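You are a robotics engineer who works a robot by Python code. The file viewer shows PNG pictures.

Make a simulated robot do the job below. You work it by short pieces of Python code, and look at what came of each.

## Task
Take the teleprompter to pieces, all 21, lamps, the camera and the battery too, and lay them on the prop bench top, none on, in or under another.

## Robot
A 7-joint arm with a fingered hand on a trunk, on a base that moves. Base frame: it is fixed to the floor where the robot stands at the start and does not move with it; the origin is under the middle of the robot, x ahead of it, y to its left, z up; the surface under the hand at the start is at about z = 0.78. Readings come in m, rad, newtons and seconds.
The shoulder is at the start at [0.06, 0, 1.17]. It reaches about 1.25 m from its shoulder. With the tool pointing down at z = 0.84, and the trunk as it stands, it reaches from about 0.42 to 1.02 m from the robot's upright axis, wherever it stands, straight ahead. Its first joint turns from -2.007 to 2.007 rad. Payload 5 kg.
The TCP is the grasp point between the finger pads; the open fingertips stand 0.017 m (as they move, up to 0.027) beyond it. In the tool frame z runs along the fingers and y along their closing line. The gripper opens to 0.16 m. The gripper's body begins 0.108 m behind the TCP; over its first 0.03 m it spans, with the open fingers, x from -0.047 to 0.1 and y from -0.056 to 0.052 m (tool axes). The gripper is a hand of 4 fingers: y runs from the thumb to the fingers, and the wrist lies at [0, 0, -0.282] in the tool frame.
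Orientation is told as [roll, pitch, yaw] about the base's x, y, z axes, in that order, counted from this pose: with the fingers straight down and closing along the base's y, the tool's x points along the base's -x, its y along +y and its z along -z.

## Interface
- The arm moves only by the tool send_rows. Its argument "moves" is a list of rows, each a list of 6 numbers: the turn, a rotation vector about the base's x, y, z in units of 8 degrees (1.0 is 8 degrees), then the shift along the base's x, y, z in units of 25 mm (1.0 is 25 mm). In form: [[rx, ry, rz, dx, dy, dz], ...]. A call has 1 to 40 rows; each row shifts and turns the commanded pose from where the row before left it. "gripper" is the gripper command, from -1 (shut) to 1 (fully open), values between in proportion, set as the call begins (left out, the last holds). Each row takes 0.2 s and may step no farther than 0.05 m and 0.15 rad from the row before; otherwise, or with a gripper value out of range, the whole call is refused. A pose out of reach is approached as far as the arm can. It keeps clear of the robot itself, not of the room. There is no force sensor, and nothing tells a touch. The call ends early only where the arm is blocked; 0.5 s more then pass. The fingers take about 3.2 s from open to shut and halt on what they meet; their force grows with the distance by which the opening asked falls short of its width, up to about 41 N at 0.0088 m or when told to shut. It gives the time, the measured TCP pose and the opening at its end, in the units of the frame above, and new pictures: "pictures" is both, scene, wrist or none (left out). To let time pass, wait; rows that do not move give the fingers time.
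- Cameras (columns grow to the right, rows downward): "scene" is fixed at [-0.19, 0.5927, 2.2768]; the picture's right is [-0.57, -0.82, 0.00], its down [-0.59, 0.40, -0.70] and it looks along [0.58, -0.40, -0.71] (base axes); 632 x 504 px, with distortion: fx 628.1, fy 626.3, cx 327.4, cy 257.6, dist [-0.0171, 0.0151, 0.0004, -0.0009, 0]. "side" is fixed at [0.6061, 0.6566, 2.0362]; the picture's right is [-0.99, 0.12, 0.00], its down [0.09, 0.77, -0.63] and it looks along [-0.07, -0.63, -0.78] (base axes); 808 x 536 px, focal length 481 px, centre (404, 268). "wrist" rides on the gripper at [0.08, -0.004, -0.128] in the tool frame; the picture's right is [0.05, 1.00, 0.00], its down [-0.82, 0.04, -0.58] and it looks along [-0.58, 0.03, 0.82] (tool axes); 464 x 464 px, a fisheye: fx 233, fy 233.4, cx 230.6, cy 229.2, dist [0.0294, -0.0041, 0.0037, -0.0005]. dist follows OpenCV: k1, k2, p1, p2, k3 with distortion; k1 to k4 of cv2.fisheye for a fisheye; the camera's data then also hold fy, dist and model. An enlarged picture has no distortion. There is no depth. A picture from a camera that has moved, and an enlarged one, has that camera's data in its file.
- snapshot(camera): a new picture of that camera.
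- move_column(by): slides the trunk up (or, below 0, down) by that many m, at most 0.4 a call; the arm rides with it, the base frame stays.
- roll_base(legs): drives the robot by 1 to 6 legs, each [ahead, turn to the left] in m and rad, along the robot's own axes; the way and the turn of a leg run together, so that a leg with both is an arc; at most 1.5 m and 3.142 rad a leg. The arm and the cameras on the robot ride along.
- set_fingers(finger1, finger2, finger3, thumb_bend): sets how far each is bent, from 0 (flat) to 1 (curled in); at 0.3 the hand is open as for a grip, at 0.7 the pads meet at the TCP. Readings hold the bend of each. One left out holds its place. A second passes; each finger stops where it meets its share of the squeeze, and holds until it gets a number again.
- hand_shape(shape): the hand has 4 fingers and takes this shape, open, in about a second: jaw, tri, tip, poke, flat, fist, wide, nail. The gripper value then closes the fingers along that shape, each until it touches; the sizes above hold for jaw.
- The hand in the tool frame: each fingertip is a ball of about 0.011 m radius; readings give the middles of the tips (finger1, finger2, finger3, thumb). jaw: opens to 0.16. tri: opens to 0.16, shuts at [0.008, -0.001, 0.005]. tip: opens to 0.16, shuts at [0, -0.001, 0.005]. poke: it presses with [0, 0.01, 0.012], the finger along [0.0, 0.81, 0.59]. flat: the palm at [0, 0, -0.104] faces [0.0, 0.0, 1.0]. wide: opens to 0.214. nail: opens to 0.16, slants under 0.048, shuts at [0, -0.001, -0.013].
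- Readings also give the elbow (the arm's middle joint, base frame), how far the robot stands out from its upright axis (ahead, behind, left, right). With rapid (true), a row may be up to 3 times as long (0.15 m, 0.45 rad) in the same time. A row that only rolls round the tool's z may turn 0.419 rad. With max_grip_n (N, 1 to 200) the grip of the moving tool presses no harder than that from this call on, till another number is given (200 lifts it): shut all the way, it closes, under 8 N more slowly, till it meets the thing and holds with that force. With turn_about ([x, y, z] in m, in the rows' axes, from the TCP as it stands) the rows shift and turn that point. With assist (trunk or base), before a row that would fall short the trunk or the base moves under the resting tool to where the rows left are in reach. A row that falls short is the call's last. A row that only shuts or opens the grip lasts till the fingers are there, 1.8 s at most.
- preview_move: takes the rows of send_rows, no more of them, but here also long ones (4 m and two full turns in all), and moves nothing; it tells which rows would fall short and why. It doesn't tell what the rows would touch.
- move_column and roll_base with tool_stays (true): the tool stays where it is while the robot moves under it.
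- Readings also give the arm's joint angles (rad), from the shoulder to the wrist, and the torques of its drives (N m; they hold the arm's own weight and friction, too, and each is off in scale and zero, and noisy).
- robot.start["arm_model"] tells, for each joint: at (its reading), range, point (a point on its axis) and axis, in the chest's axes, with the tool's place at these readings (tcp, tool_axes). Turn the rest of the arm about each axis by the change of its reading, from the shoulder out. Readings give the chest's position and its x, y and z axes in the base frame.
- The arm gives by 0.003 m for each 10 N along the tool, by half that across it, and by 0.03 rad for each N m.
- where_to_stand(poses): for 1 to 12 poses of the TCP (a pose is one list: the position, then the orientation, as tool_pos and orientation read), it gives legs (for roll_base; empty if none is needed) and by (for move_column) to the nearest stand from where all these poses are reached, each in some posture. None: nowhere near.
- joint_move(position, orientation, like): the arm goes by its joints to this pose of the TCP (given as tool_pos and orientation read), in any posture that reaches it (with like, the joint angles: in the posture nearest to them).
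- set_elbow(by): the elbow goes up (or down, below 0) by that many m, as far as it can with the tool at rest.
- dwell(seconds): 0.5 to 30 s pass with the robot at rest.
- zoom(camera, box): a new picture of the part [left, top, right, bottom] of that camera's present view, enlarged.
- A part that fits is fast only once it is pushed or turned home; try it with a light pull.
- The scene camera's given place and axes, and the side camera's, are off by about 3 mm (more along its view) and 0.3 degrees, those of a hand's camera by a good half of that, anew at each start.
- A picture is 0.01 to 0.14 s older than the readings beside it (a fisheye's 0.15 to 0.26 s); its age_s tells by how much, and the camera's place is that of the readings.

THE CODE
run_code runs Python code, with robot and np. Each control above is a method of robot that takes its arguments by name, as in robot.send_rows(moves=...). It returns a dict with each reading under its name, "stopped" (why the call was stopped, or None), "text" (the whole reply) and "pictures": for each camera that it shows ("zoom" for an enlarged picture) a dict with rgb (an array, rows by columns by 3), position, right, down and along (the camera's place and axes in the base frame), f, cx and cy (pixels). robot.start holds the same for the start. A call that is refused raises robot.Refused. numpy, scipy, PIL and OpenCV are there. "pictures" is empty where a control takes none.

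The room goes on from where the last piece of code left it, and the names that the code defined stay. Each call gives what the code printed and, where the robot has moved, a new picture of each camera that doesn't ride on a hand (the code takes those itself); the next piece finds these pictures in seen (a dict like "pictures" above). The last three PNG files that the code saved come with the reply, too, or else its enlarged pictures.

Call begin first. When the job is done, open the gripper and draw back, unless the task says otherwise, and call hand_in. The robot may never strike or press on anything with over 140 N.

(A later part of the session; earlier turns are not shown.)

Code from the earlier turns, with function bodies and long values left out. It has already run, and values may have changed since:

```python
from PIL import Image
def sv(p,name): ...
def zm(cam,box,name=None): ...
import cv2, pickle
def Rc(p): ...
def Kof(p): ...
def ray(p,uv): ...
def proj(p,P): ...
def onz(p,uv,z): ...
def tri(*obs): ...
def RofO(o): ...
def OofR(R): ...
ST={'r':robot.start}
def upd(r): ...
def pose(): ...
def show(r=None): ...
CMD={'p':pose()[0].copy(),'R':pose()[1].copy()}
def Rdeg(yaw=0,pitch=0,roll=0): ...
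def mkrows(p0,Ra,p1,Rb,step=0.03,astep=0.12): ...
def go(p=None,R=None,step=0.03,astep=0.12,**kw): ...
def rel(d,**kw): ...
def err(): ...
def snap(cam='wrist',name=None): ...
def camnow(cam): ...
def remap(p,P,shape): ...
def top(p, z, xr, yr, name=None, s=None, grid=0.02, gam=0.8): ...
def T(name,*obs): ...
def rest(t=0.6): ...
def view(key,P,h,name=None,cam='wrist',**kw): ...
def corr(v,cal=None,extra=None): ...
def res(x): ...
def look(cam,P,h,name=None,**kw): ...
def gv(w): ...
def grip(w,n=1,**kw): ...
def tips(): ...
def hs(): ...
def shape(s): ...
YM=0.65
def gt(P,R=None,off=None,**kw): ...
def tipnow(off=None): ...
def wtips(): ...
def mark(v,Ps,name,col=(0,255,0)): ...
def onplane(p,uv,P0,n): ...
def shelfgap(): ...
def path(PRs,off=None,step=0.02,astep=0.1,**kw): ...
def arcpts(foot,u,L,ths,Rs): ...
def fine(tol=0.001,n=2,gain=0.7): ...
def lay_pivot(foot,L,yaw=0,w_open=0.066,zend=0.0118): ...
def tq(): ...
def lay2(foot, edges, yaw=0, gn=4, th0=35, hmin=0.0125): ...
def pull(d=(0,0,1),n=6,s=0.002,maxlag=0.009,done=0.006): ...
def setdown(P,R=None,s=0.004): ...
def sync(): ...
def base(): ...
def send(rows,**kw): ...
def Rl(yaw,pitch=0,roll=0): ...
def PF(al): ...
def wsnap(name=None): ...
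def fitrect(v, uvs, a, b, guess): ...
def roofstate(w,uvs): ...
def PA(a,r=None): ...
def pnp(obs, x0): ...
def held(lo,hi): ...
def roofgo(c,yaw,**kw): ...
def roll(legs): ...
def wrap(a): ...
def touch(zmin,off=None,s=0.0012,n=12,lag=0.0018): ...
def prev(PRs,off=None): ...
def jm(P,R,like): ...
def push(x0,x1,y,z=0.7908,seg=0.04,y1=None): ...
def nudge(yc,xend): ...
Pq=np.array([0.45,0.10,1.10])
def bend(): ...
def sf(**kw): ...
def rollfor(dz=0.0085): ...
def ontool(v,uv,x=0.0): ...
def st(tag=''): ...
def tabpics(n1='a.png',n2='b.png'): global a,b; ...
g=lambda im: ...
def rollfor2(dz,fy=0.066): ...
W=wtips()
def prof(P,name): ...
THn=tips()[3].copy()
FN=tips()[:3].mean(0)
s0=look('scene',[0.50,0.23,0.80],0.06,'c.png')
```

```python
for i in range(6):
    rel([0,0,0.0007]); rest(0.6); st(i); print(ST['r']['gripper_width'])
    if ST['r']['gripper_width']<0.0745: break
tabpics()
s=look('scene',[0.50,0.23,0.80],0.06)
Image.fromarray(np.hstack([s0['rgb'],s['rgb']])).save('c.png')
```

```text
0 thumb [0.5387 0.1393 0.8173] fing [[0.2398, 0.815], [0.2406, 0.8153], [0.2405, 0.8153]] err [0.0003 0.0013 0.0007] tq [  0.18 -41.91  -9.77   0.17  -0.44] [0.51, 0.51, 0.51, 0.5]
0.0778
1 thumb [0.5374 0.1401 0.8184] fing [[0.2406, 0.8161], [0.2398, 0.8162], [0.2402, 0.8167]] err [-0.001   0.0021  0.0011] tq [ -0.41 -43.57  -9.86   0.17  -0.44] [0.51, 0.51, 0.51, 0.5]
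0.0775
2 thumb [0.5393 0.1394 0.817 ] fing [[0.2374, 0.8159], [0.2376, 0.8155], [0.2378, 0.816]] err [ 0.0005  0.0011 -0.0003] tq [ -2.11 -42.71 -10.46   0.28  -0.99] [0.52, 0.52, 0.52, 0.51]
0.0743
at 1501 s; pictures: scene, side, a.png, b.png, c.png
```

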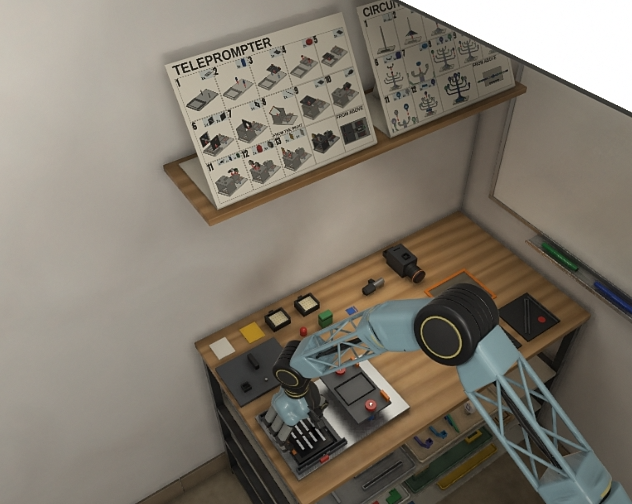

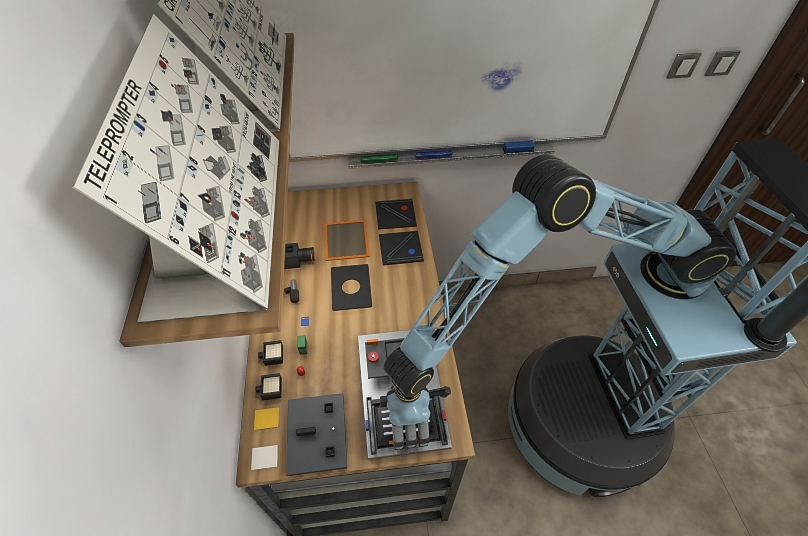

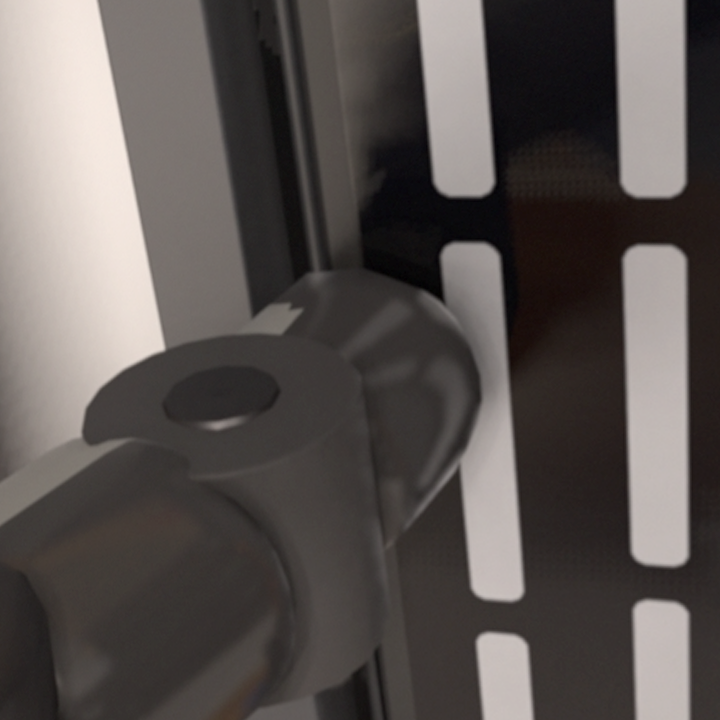

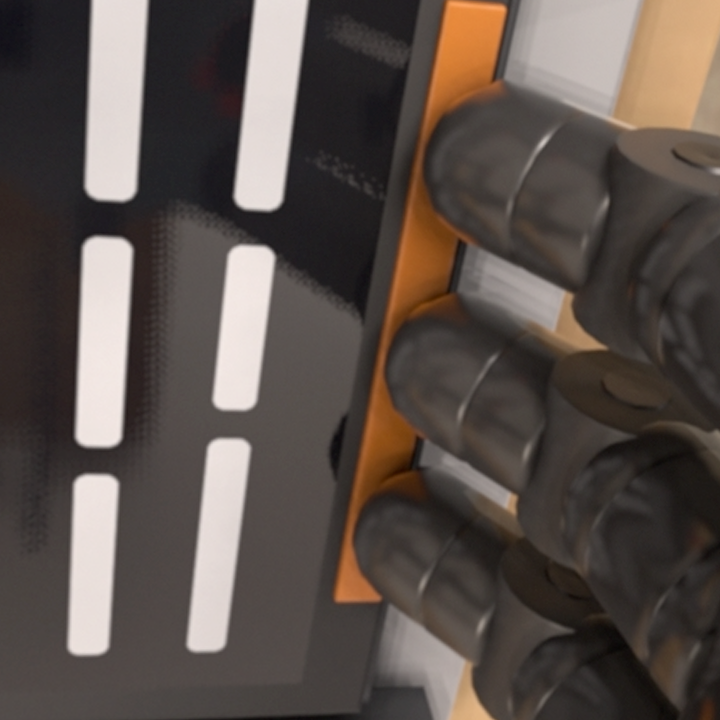

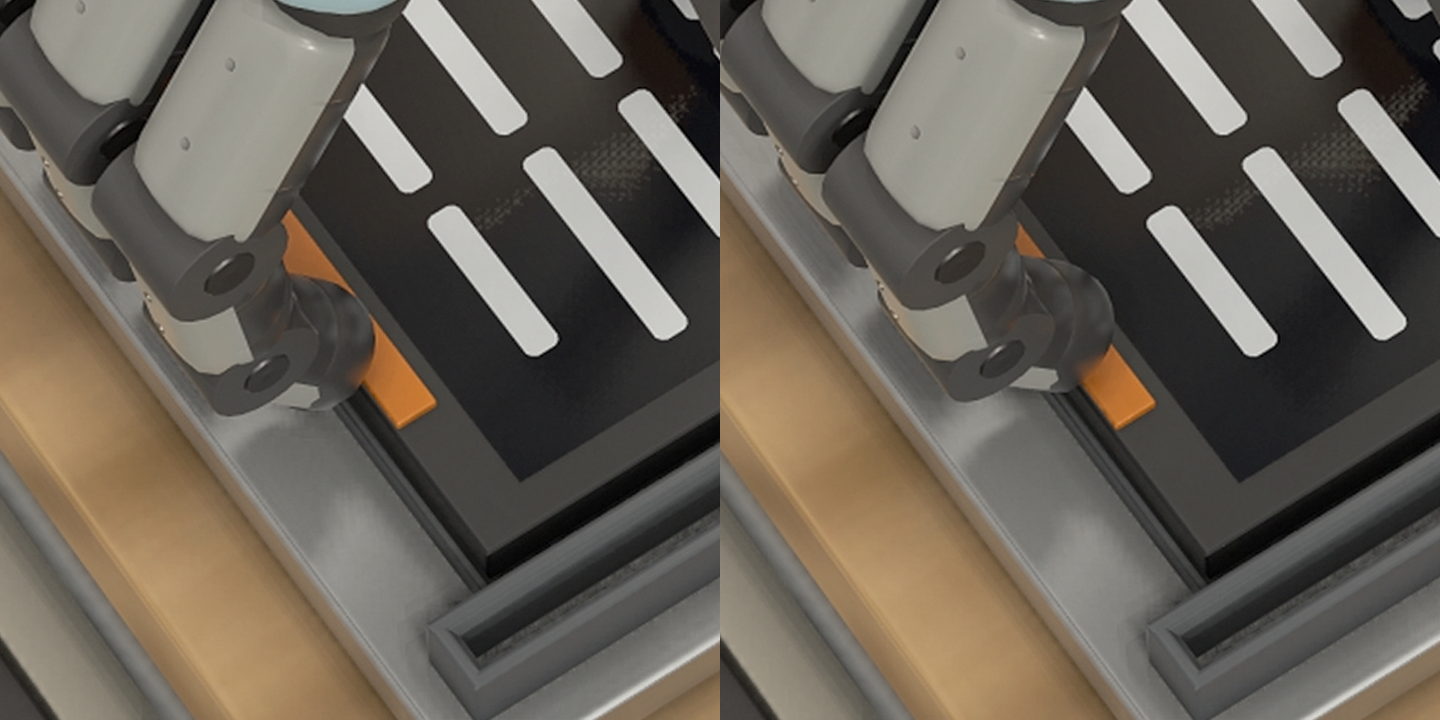

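```python
s0=s
rel([0,-0.0015,0]); rest(0.8); st('back'); print(ST['r']['gripper_width'])
piv=np.array([0.538,0.134,0.803]); offp=CMD['R'].T@(piv-CMD['p'])
for dr in (0.3,0.6,1.0,1.5,2.2):
    gt(piv,Rl(YM,0,0.2+dr),off=offp,astep=0.008); rest(0.7); st(dr); print(ST['r']['gripper_width'])
    if ST['r']['gripper_width']<0.066: break
tabpics()
s=look('scene',[0.50,0.23,0.80],0.06)
Image.fromarray(np.hstack([s0['rgb'],s['rgb']])).save('c.png')
```

```text
back thumb [0.5393 0.1381 0.818 ] fing [[0.2364, 0.8175], [0.237, 0.817], [0.2374, 0.8178]] err [0.0005 0.0012 0.0008] tq [ -0.02 -42.52 -10.56  -0.13  -0.76] [0.52, 0.52, 0.52, 0.51]
0.0742
0.3 thumb [0.5385 0.1384 0.8183] fing [[0.2349, 0.8181], [0.2354, 0.8176], [0.2358, 0.8185]] err [ 0.0004 -0.0003  0.0008] tq [ -0.28 -43.06 -10.99   0.13  -0.78] [0.52, 0.52, 0.52, 0.51]
0.0741
0.6 thumb [0.5385 0.1384 0.8183] fing [[0.2349, 0.8181], [0.2354, 0.8176], [0.2358, 0.8185]] err [ 0.0004 -0.0002  0.0005] tq [ -0.38 -43.56 -10.76   0.07  -0.62] [0.52, 0.52, 0.52, 0.51]
0.0741
1.0 thumb [0.5386 0.1383 0.8182] fing [[0.2348, 0.8182], [0.2353, 0.8176], [0.2357, 0.8185]] err [ 0.0005 -0.0001  0.0002] tq [ -0.87 -43.33 -11.07   0.29  -0.73] [0.52, 0.52, 0.52, 0.51]
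0.0741
1.5 thumb [0.5389 0.1379 0.8181] fing [[0.2359, 0.8176], [0.2349, 0.8178], [0.2353, 0.8187]] err [ 0.0008 -0.0004 -0.0003] tq [  1.36 -43.28 -10.99  -0.04  -0.77] [0.52, 0.52, 0.52, 0.51]
0.0739
2.2 thumb [0.5391 0.1378 0.818 ] fing [[0.2357, 0.8182], [0.2351, 0.8188], [0.2355, 0.8191]] err [ 0.0009 -0.0002 -0.0008] tq [ -0.33 -44.5  -11.3    0.4   -0.77] [0.52, 0.52, 0.52, 0.51]
0.0739
at 1508 s; pictures: scene, side, a.png, b.png, c.png
```

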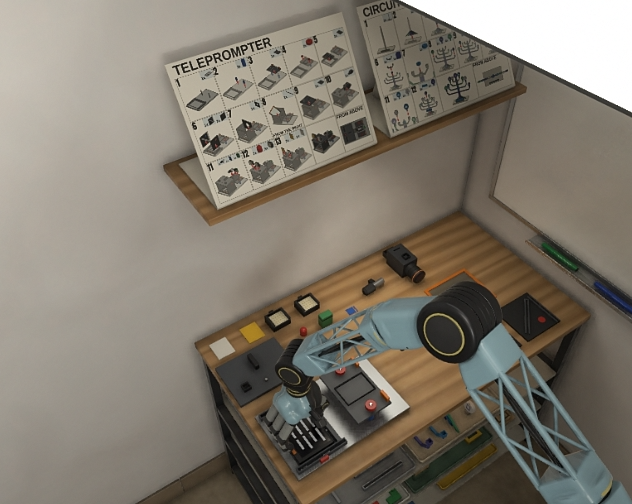

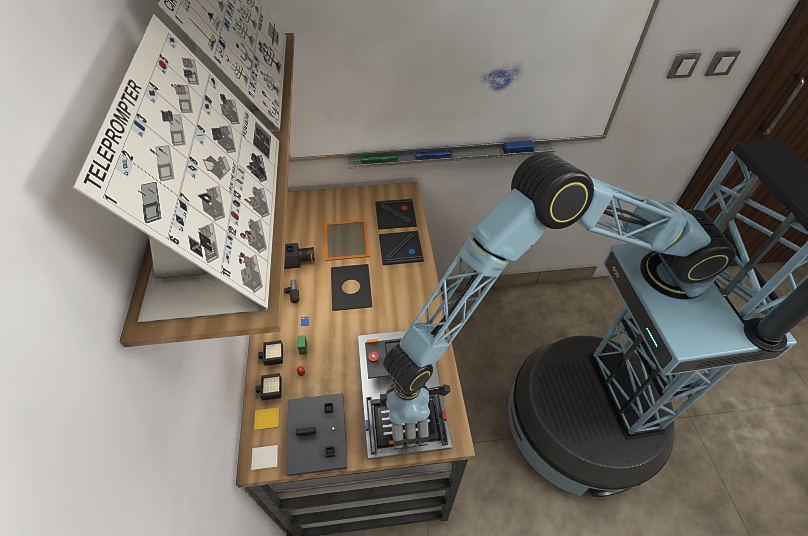

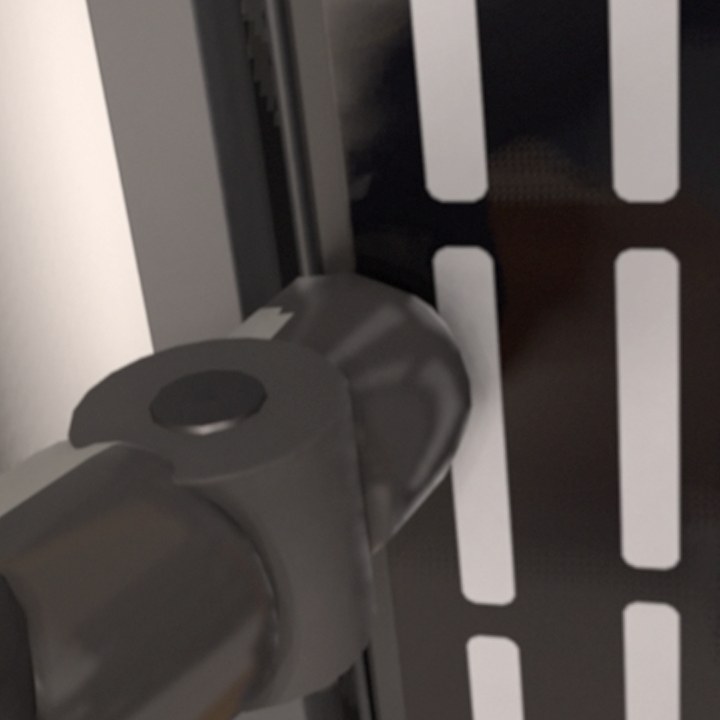

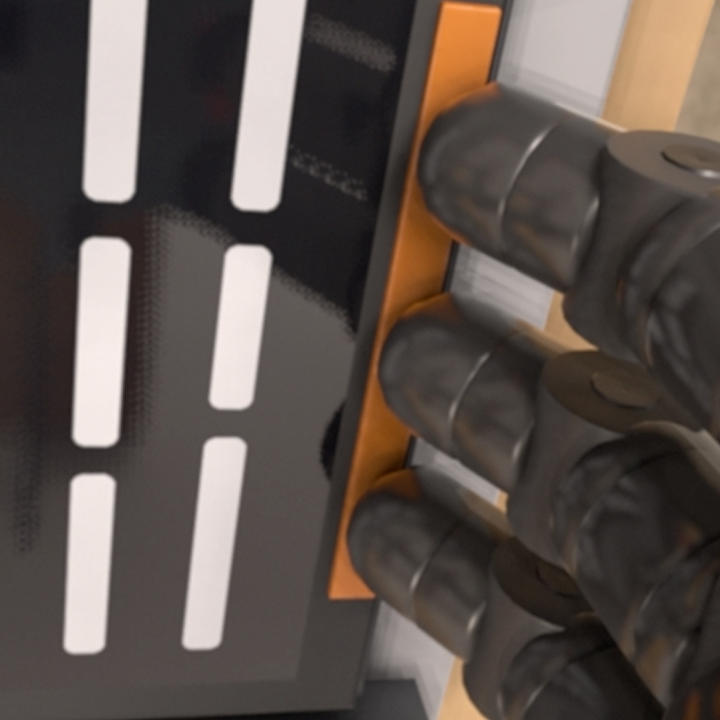

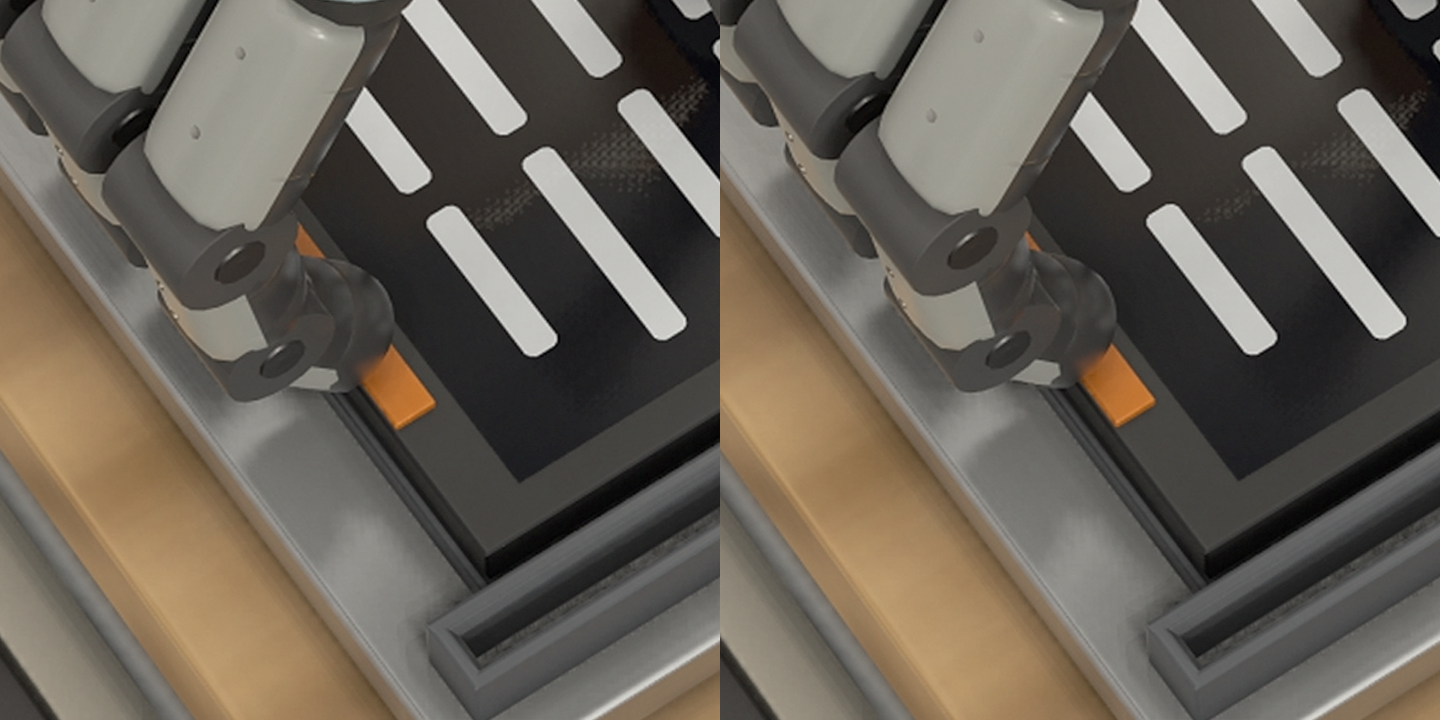

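```python
for dr in (3.0,3.8,4.6,5.4,6.2):
    gt(piv,Rl(YM,0,0.2+dr),off=offp,astep=0.008); rest(0.6); st(dr); print(ST['r']['gripper_width'])
    if ST['r']['gripper_width']<0.069: break
tabpics()
s=look('scene',[0.50,0.23,0.80],0.06)
Image.fromarray(np.hstack([s0['rgb'],s['rgb']])).save('c.png')
```

```text
3.0 thumb [0.5399 0.1379 0.8168] fing [[0.2358, 0.8181], [0.2346, 0.8187], [0.2355, 0.8191]] err [ 0.0018  0.0001 -0.0021] tq [ -0.43 -46.73 -12.75   0.44  -1.2 ] [0.52, 0.52, 0.52, 0.51]
0.0739
3.8 thumb [0.5383 0.1385 0.8172] fing [[0.2364, 0.8202], [0.2362, 0.8217], [0.236, 0.8214]] err [ 0.0002  0.0009 -0.0016] tq [ -0.25 -45.87 -12.     0.3   -0.92] [0.52, 0.52, 0.52, 0.51]
0.0739
4.6 thumb [0.5387 0.1392 0.8178] fing [[0.237, 0.8224], [0.2368, 0.8239], [0.2367, 0.8235]] err [ 0.0005  0.0018 -0.0009] tq [  0.57 -46.5  -12.35   0.22  -0.81] [0.52, 0.52, 0.52, 0.51]
0.0739
5.4 thumb [0.5391 0.1377 0.8165] fing [[0.2355, 0.8224], [0.2353, 0.8238], [0.2351, 0.8233]] err [ 0.001   0.0005 -0.0023] tq [  0.18 -45.31 -11.82   0.14  -0.54] [0.51, 0.52, 0.52, 0.51]
0.0739
6.2 thumb [0.5391 0.1393 0.8181] fing [[0.237, 0.8254], [0.2368, 0.8269], [0.2366, 0.8265]] err [ 0.001   0.0024 -0.0007] tq [  0.96 -45.96 -11.53   0.12  -0.57] [0.51, 0.51, 0.51, 0.51]
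0.0739
at 1514 s; pictures: scene, side, a.png, b.png, c.png
```

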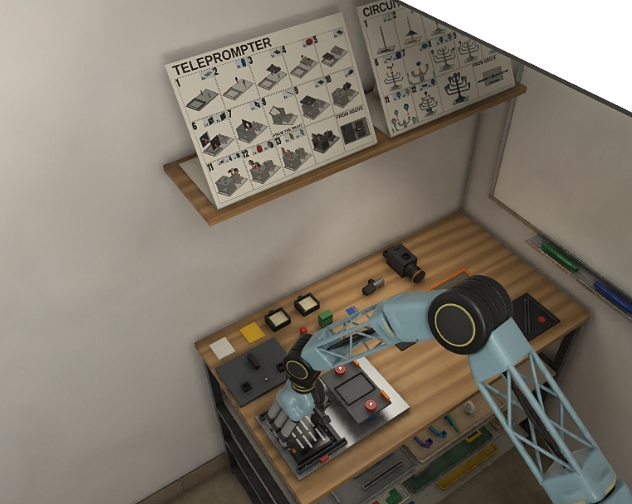

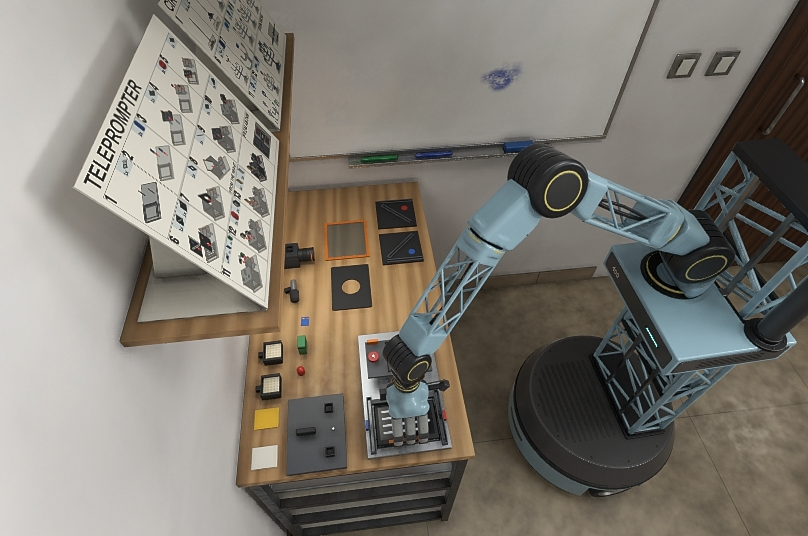

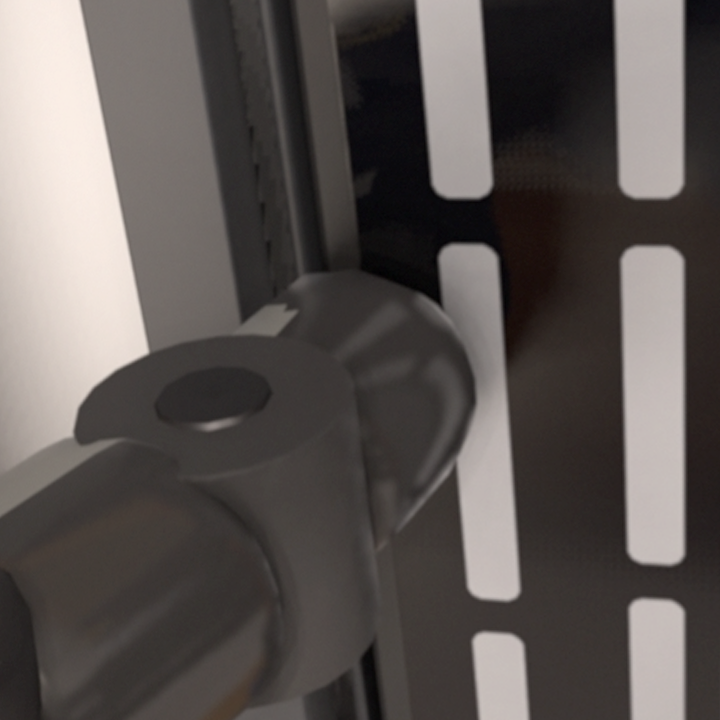

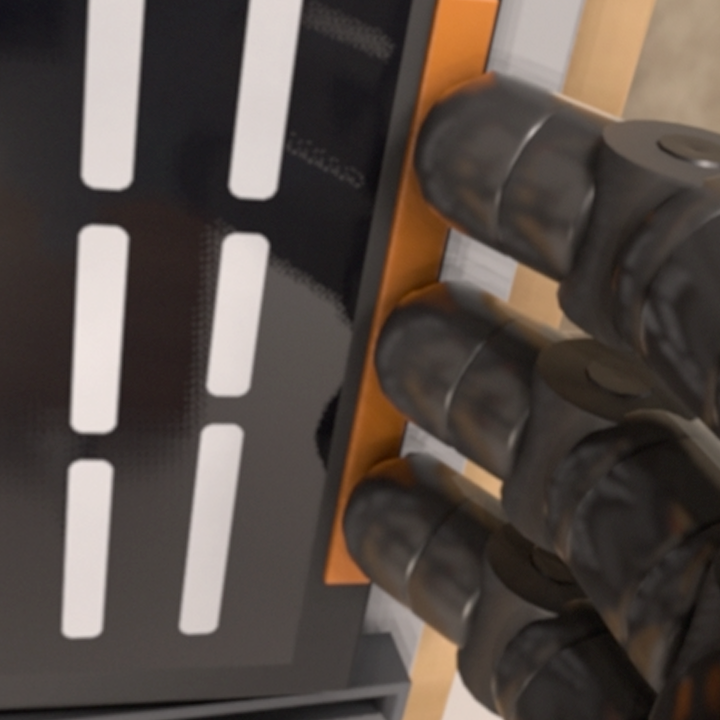

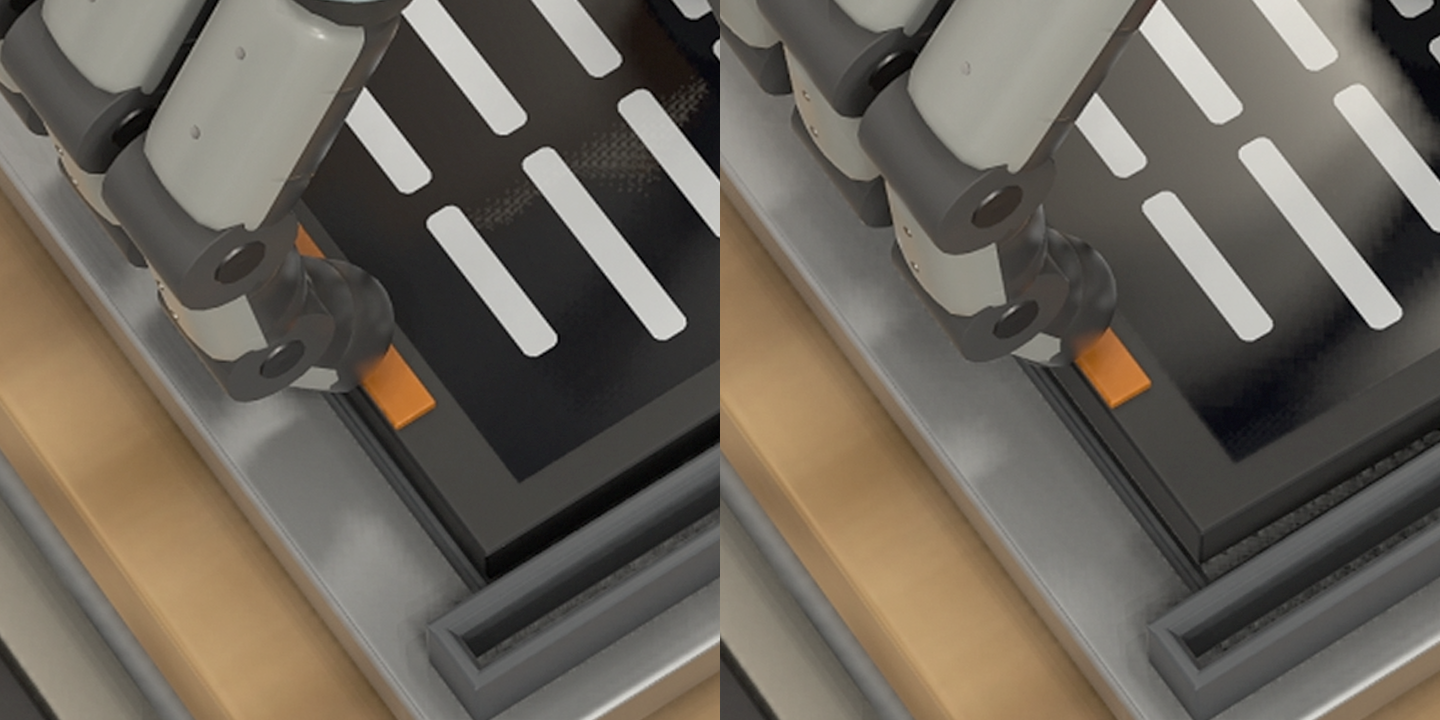

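```python
for i in range(8):
    rel([-0.00005,0.004,0],step=0.002); rest(0.5); st(i); print(ST['r']['gripper_width'])
    if ST['r']['gripper_width']<0.069 or abs(err()[0][1])>0.005: break
tabpics()
s=look('scene',[0.53,0.21,0.80],0.10,'c.png')
```

```text
0 thumb [0.5386 0.1413 0.8176] fing [[0.239, 0.8244], [0.2388, 0.8259], [0.2386, 0.8254]] err [ 0.0005  0.0004 -0.0015] tq [ -0.81 -45.96 -12.54   0.29  -1.22] [0.51, 0.52, 0.52, 0.51]
0.0739
1 thumb [0.538  0.1455 0.8171] fing [[0.2432, 0.8243], [0.243, 0.8258], [0.2428, 0.8254]] err [-0.      0.0006 -0.0018] tq [ -0.13 -45.07 -10.74   0.35  -0.85] [0.51, 0.52, 0.52, 0.51]
0.0739
2 thumb [0.5382 0.1477 0.8175] fing [[0.2454, 0.8248], [0.2452, 0.8263], [0.245, 0.8259]] err [ 0.0002 -0.0012 -0.0013] tq [  0.5  -46.13 -11.87   0.27  -0.65] [0.51, 0.51, 0.52, 0.51]
0.0739
3 thumb [0.5388 0.1521 0.8174] fing [[0.2499, 0.8247], [0.2496, 0.8262], [0.2493, 0.8258]] err [ 0.001  -0.0008 -0.0014] tq [  0.52 -46.71 -12.54   0.23  -0.76] [0.51, 0.51, 0.52, 0.51]
0.0739
4 thumb [0.5396 0.1574 0.8172] fing [[0.2551, 0.8245], [0.2549, 0.826], [0.2547, 0.8256]] err [ 0.0017  0.0005 -0.0016] tq [  0.84 -46.42 -12.36   0.25  -0.62] [0.51, 0.51, 0.52, 0.51]
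0.0739
5 thumb [0.5393 0.1615 0.817 ] fing [[0.2592, 0.8243], [0.259, 0.8258], [0.2588, 0.8254]] err [ 0.0015  0.0006 -0.0018] tq [  0.59 -46.76 -11.77   0.29  -0.72] [0.51, 0.51, 0.52, 0.51]
0.0739
6 thumb [0.5385 0.1644 0.8166] fing [[0.262, 0.8241], [0.2618, 0.8256], [0.2616, 0.8252]] err [ 0.0007 -0.0006 -0.0021] tq [  0.18 -46.73 -11.78   0.18  -0.55] [0.51, 0.51, 0.52, 0.51]
0.0739
7 thumb [0.5384 0.1694 0.8179] fing [[0.2671, 0.8261], [0.2668, 0.8275], [0.2665, 0.827]] err [ 0.0008  0.0004 -0.0005] tq [  0.2  -47.03 -13.15   0.08  -1.15] [0.51, 0.52, 0.52, 0.51]
0.0739
at 1525 s; pictures: scene, side, a.png, b.png, c.png
```

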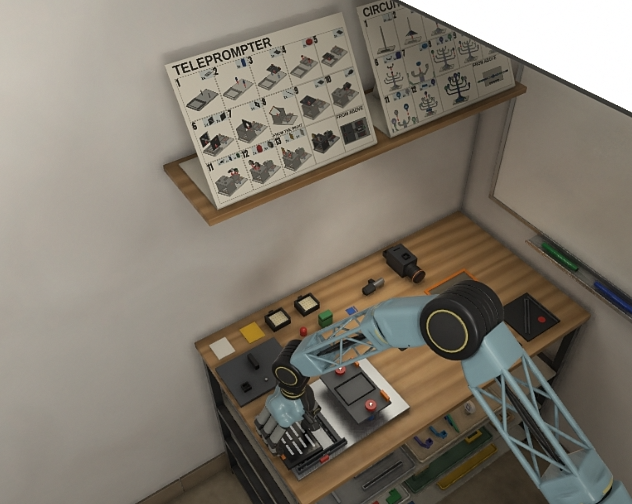

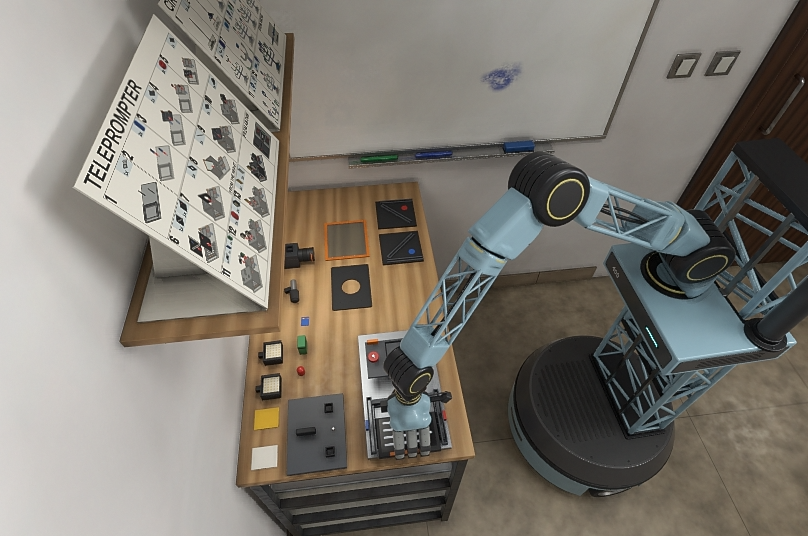

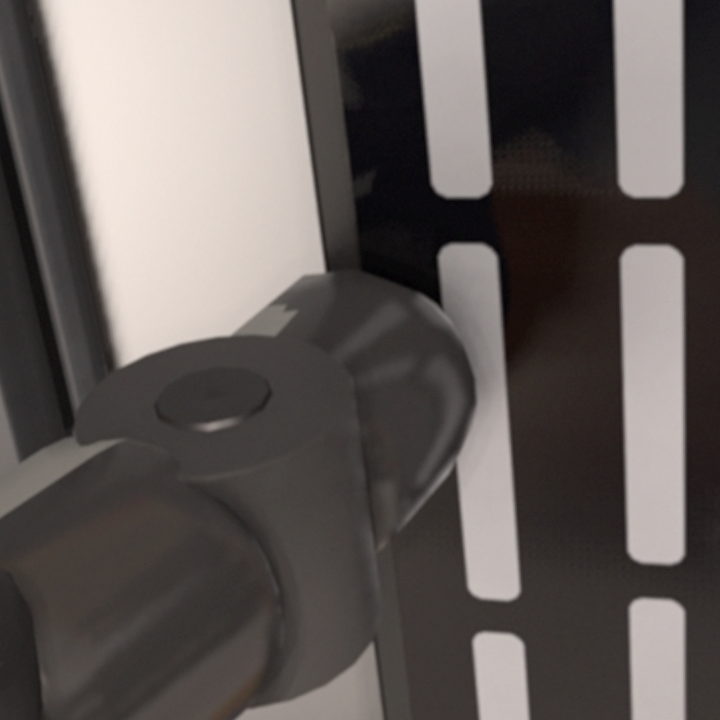

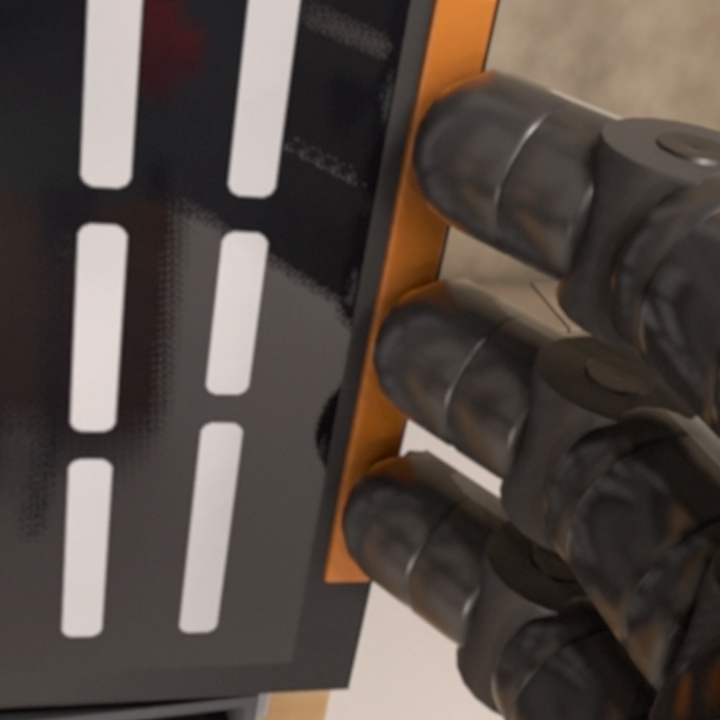

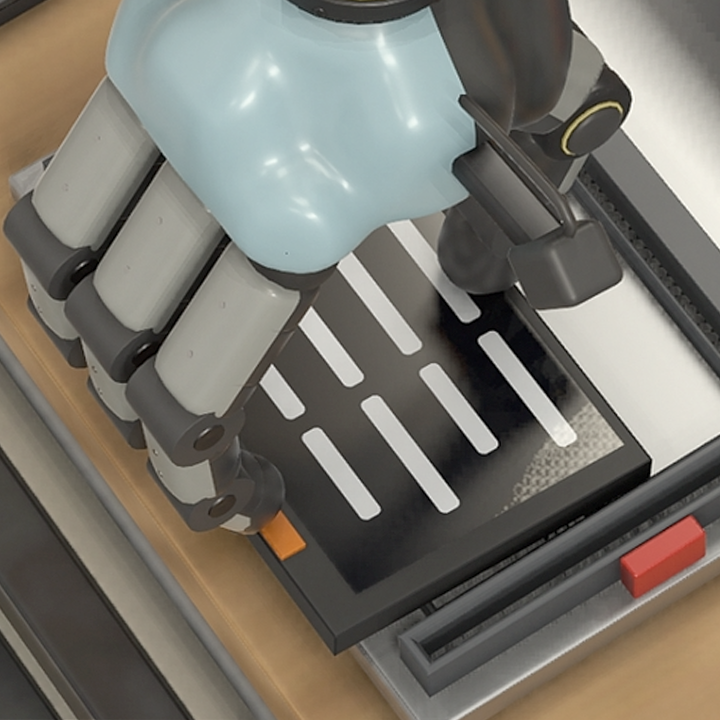

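```python
piv=np.array([0.538,0.165,0.803]); offp=CMD['R'].T@(piv-CMD['p'])
gt(piv,Rl(YM,0,4.8),off=offp,astep=0.008); rest(0.6); st()
grip(0.085,n=2); rest(0.6); st()
rel([0,0,0.012],step=0.004); grip(0.111,n=2,max_grip_n=32); rest(0.8)
THn=tips()[3].copy(); FN=tips()[:3].mean(0); print(THn,FN)
rel([0,0,0.03],step=0.01); rest(0.6)
w=look('wrist',[0.538,0.21,0.806],0.11)
Ps=[[0.46,0.164,0.806],[0.616,0.165,0.806],[0.46,0.265,0.8125],[0.616,0.266,0.8125]]
mark(w,Ps,'a.png')
s=look('scene',[0.53,0.21,0.80],0.10); mark(s,Ps,'b.png')
s=look('side',[0.53,0.21,0.80],0.10); mark(s,Ps,'c.png')
```

```text
thumb [0.538  0.1703 0.8188] fing [[0.2679, 0.8248], [0.2679, 0.8262], [0.2678, 0.8258]] err [0.0001 0.0008 0.0008] tq [ -0.86 -43.6  -11.09   0.31  -0.77] [0.52, 0.52, 0.52, 0.51]
 thumb [0.5382 0.1645 0.8168] fing [[0.2739, 0.8241], [0.2743, 0.8236], [0.2732, 0.824]] err [ 0.0002  0.001  -0.0008] tq [  1.5  -45.21 -11.33  -0.13  -0.25] [0.49, 0.48, 0.49, 0.48]
[ 0.     -0.0674  0.0041] [0.0002 0.0648 0.0059]
at 1534 s; pictures: scene, side, a.png, b.png, c.png
```

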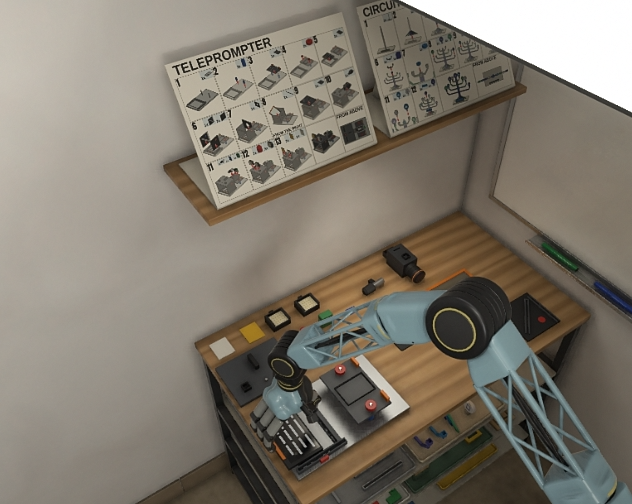

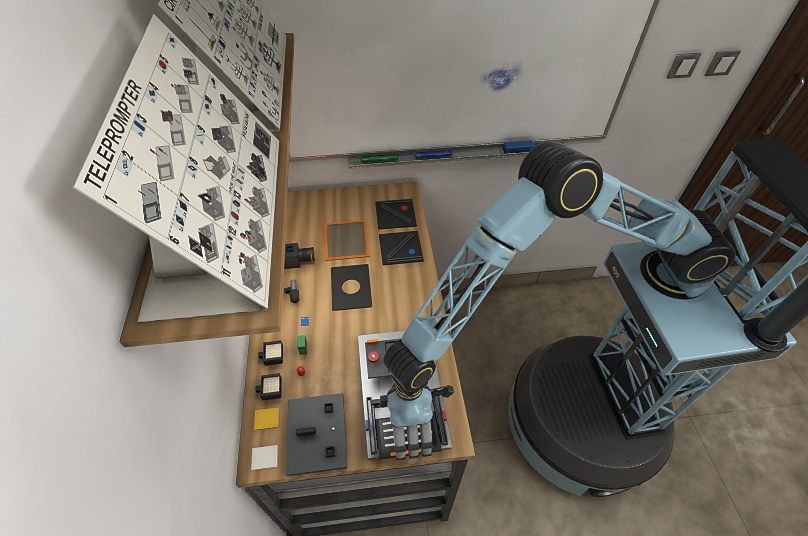

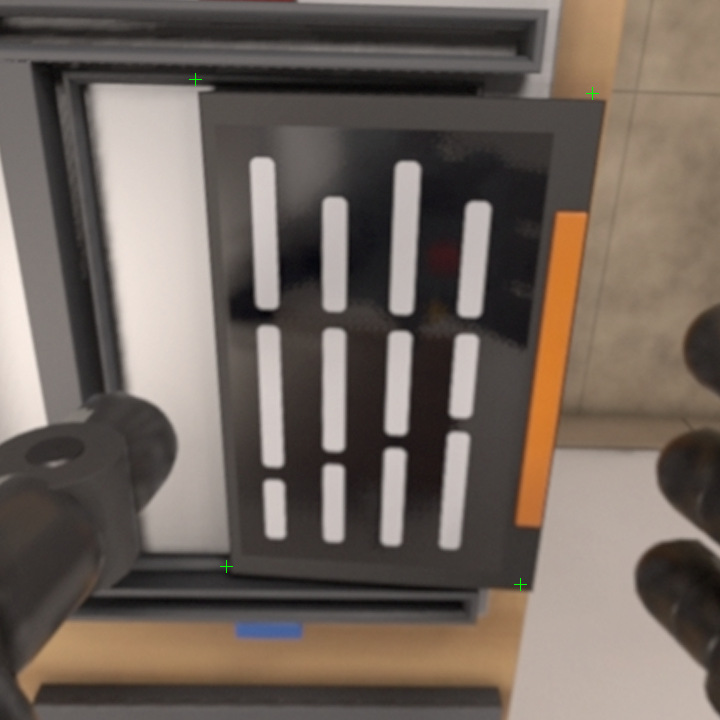

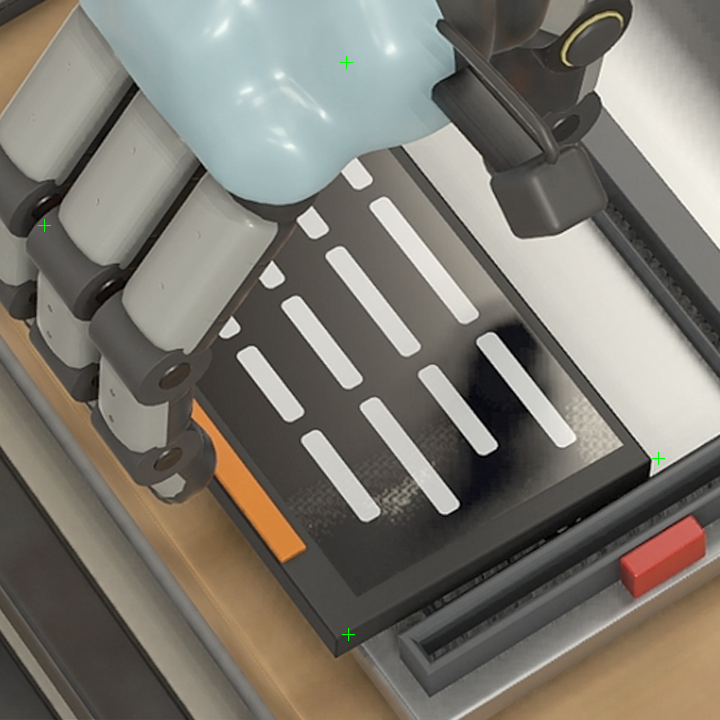

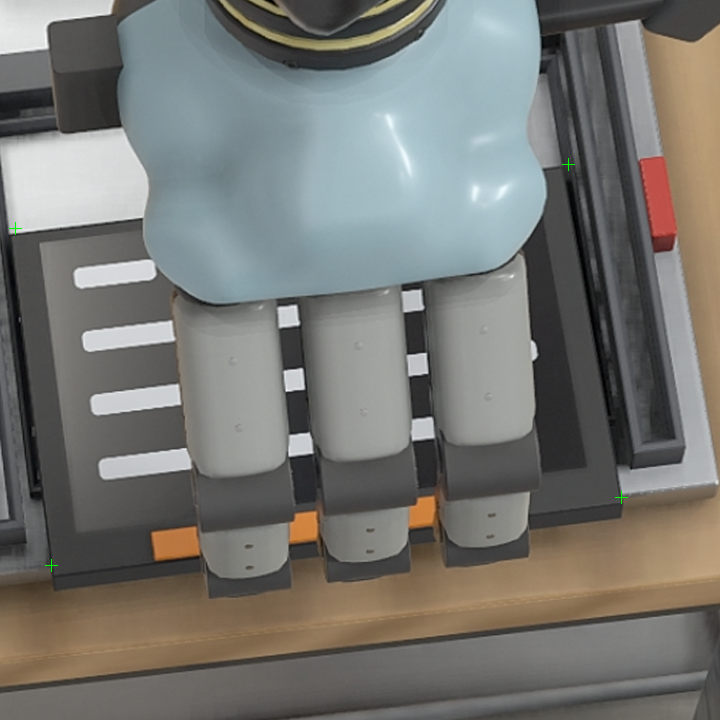

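```python
gt([0.539,0.150,0.825],Rl(YM,0,1.9),off=THn,step=0.012); fine(); st()
gt([0.539,0.150,0.8085],off=THn,step=0.004); rest(0.5); st()
for i in range(3):
    if wtips()[3,2]<0.8068 or tq()[3]>-11.0: break
    rel([0,0,-0.001]); rest(0.5); st()
grip(0.103,n=2); rest(0.5); st(); print(ST['r']['gripper_width'])
grip(0.085,n=2); rest(0.8); st(); print(ST['r']['gripper_width'])
s0=look('scene',[0.50,0.21,0.80],0.08)
for i in range(4):
    rel([0,0,0.002]); rest(0.5); st(i); print(ST['r']['gripper_width'])
tabpics()
s=look('scene',[0.50,0.21,0.80],0.08)
Image.fromarray(np.hstack([s0['rgb'],s['rgb']])).save('c.png')
```

```text
thumb [0.5393 0.1502 0.8242] fing [[0.2817, 0.8271], [0.2821, 0.827], [0.2834, 0.8273]] err [-0.      0.0002 -0.0006] tq [  1.34 -47.58 -12.21   0.01  -0.47] [0.43, 0.43, 0.42, 0.43]
 thumb [0.542  0.1493 0.8088] fing [[0.2812, 0.8113], [0.2816, 0.8113], [0.2829, 0.8115]] err [ 0.0019 -0.0003  0.0002] tq [  1.21 -47.31 -12.05  -0.02  -0.45] [0.43, 0.43, 0.42, 0.43]
 thumb [0.5391 0.1485 0.8072] fing [[0.2816, 0.8092], [0.282, 0.8091], [0.2833, 0.8094]] err [ 0.0006  0.0001 -0.0008] tq [  0.93 -46.33 -11.93  -0.12  -0.42] [0.43, 0.43, 0.42, 0.43]
 thumb [0.54   0.1498 0.8073] fing [[0.2812, 0.8093], [0.2815, 0.8093], [0.2829, 0.8096]] err [ 0.0006 -0.0003  0.0006] tq [  1.4  -45.81 -11.23   0.05  -0.61] [0.43, 0.43, 0.42, 0.42]
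 thumb [0.54   0.1499 0.807 ] fing [[0.2814, 0.8086], [0.2817, 0.8086], [0.283, 0.8089]] err [ 0.0006 -0.0001  0.0011] tq [  0.67 -44.21 -11.23   0.01  -0.58] [0.43, 0.43, 0.42, 0.42]
 thumb [0.5409 0.1514 0.8078] fing [[0.2781, 0.8069], [0.2785, 0.8086], [0.2792, 0.8085]] err [ 0.002  -0.0008  0.001 ] tq [  1.5  -44.94 -10.65   0.23  -0.63] [0.44, 0.44, 0.44, 0.44]
0.1034
 thumb [0.541  0.1534 0.8074] fing [[0.2738, 0.8084], [0.2739, 0.8086], [0.2752, 0.81]] err [ 0.002  -0.0013  0.0012] tq [  0.13 -44.72 -11.25   0.24  -0.69] [0.46, 0.46, 0.46, 0.47]
0.0944
0 thumb [0.5405 0.1538 0.8093] fing [[0.2743, 0.8107], [0.2743, 0.8109], [0.2756, 0.8123]] err [ 0.0016 -0.0009  0.0013] tq [  0.39 -46.85 -11.88   0.23  -0.65] [0.46, 0.46, 0.46, 0.47]
0.0943
1 thumb [0.5398 0.154  0.8076] fing [[0.2743, 0.81], [0.2745, 0.8101], [0.2758, 0.8115]] err [ 0.0007 -0.0008 -0.0019] tq [  0.89 -49.   -13.18   0.02  -0.5 ] [0.46, 0.46, 0.46, 0.47]
0.0943
2 thumb [0.5398 0.1546 0.8121] fing [[0.2749, 0.8145], [0.2751, 0.8146], [0.2764, 0.816]] err [ 0.0007 -0.0002  0.0006] tq [  0.62 -48.97 -12.77   0.01  -0.42] [0.46, 0.46, 0.46, 0.47]
0.0943
3 thumb [0.5402 0.1546 0.8108] fing [[0.2749, 0.8132], [0.2751, 0.8133], [0.2764, 0.8147]] err [ 0.0011 -0.0002 -0.0027] tq [  0.66 -49.4  -12.83  -0.02  -0.47] [0.46, 0.46, 0.46, 0.47]
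0.0943
at 1550 s; pictures: scene, side, a.png, b.png, c.png
```

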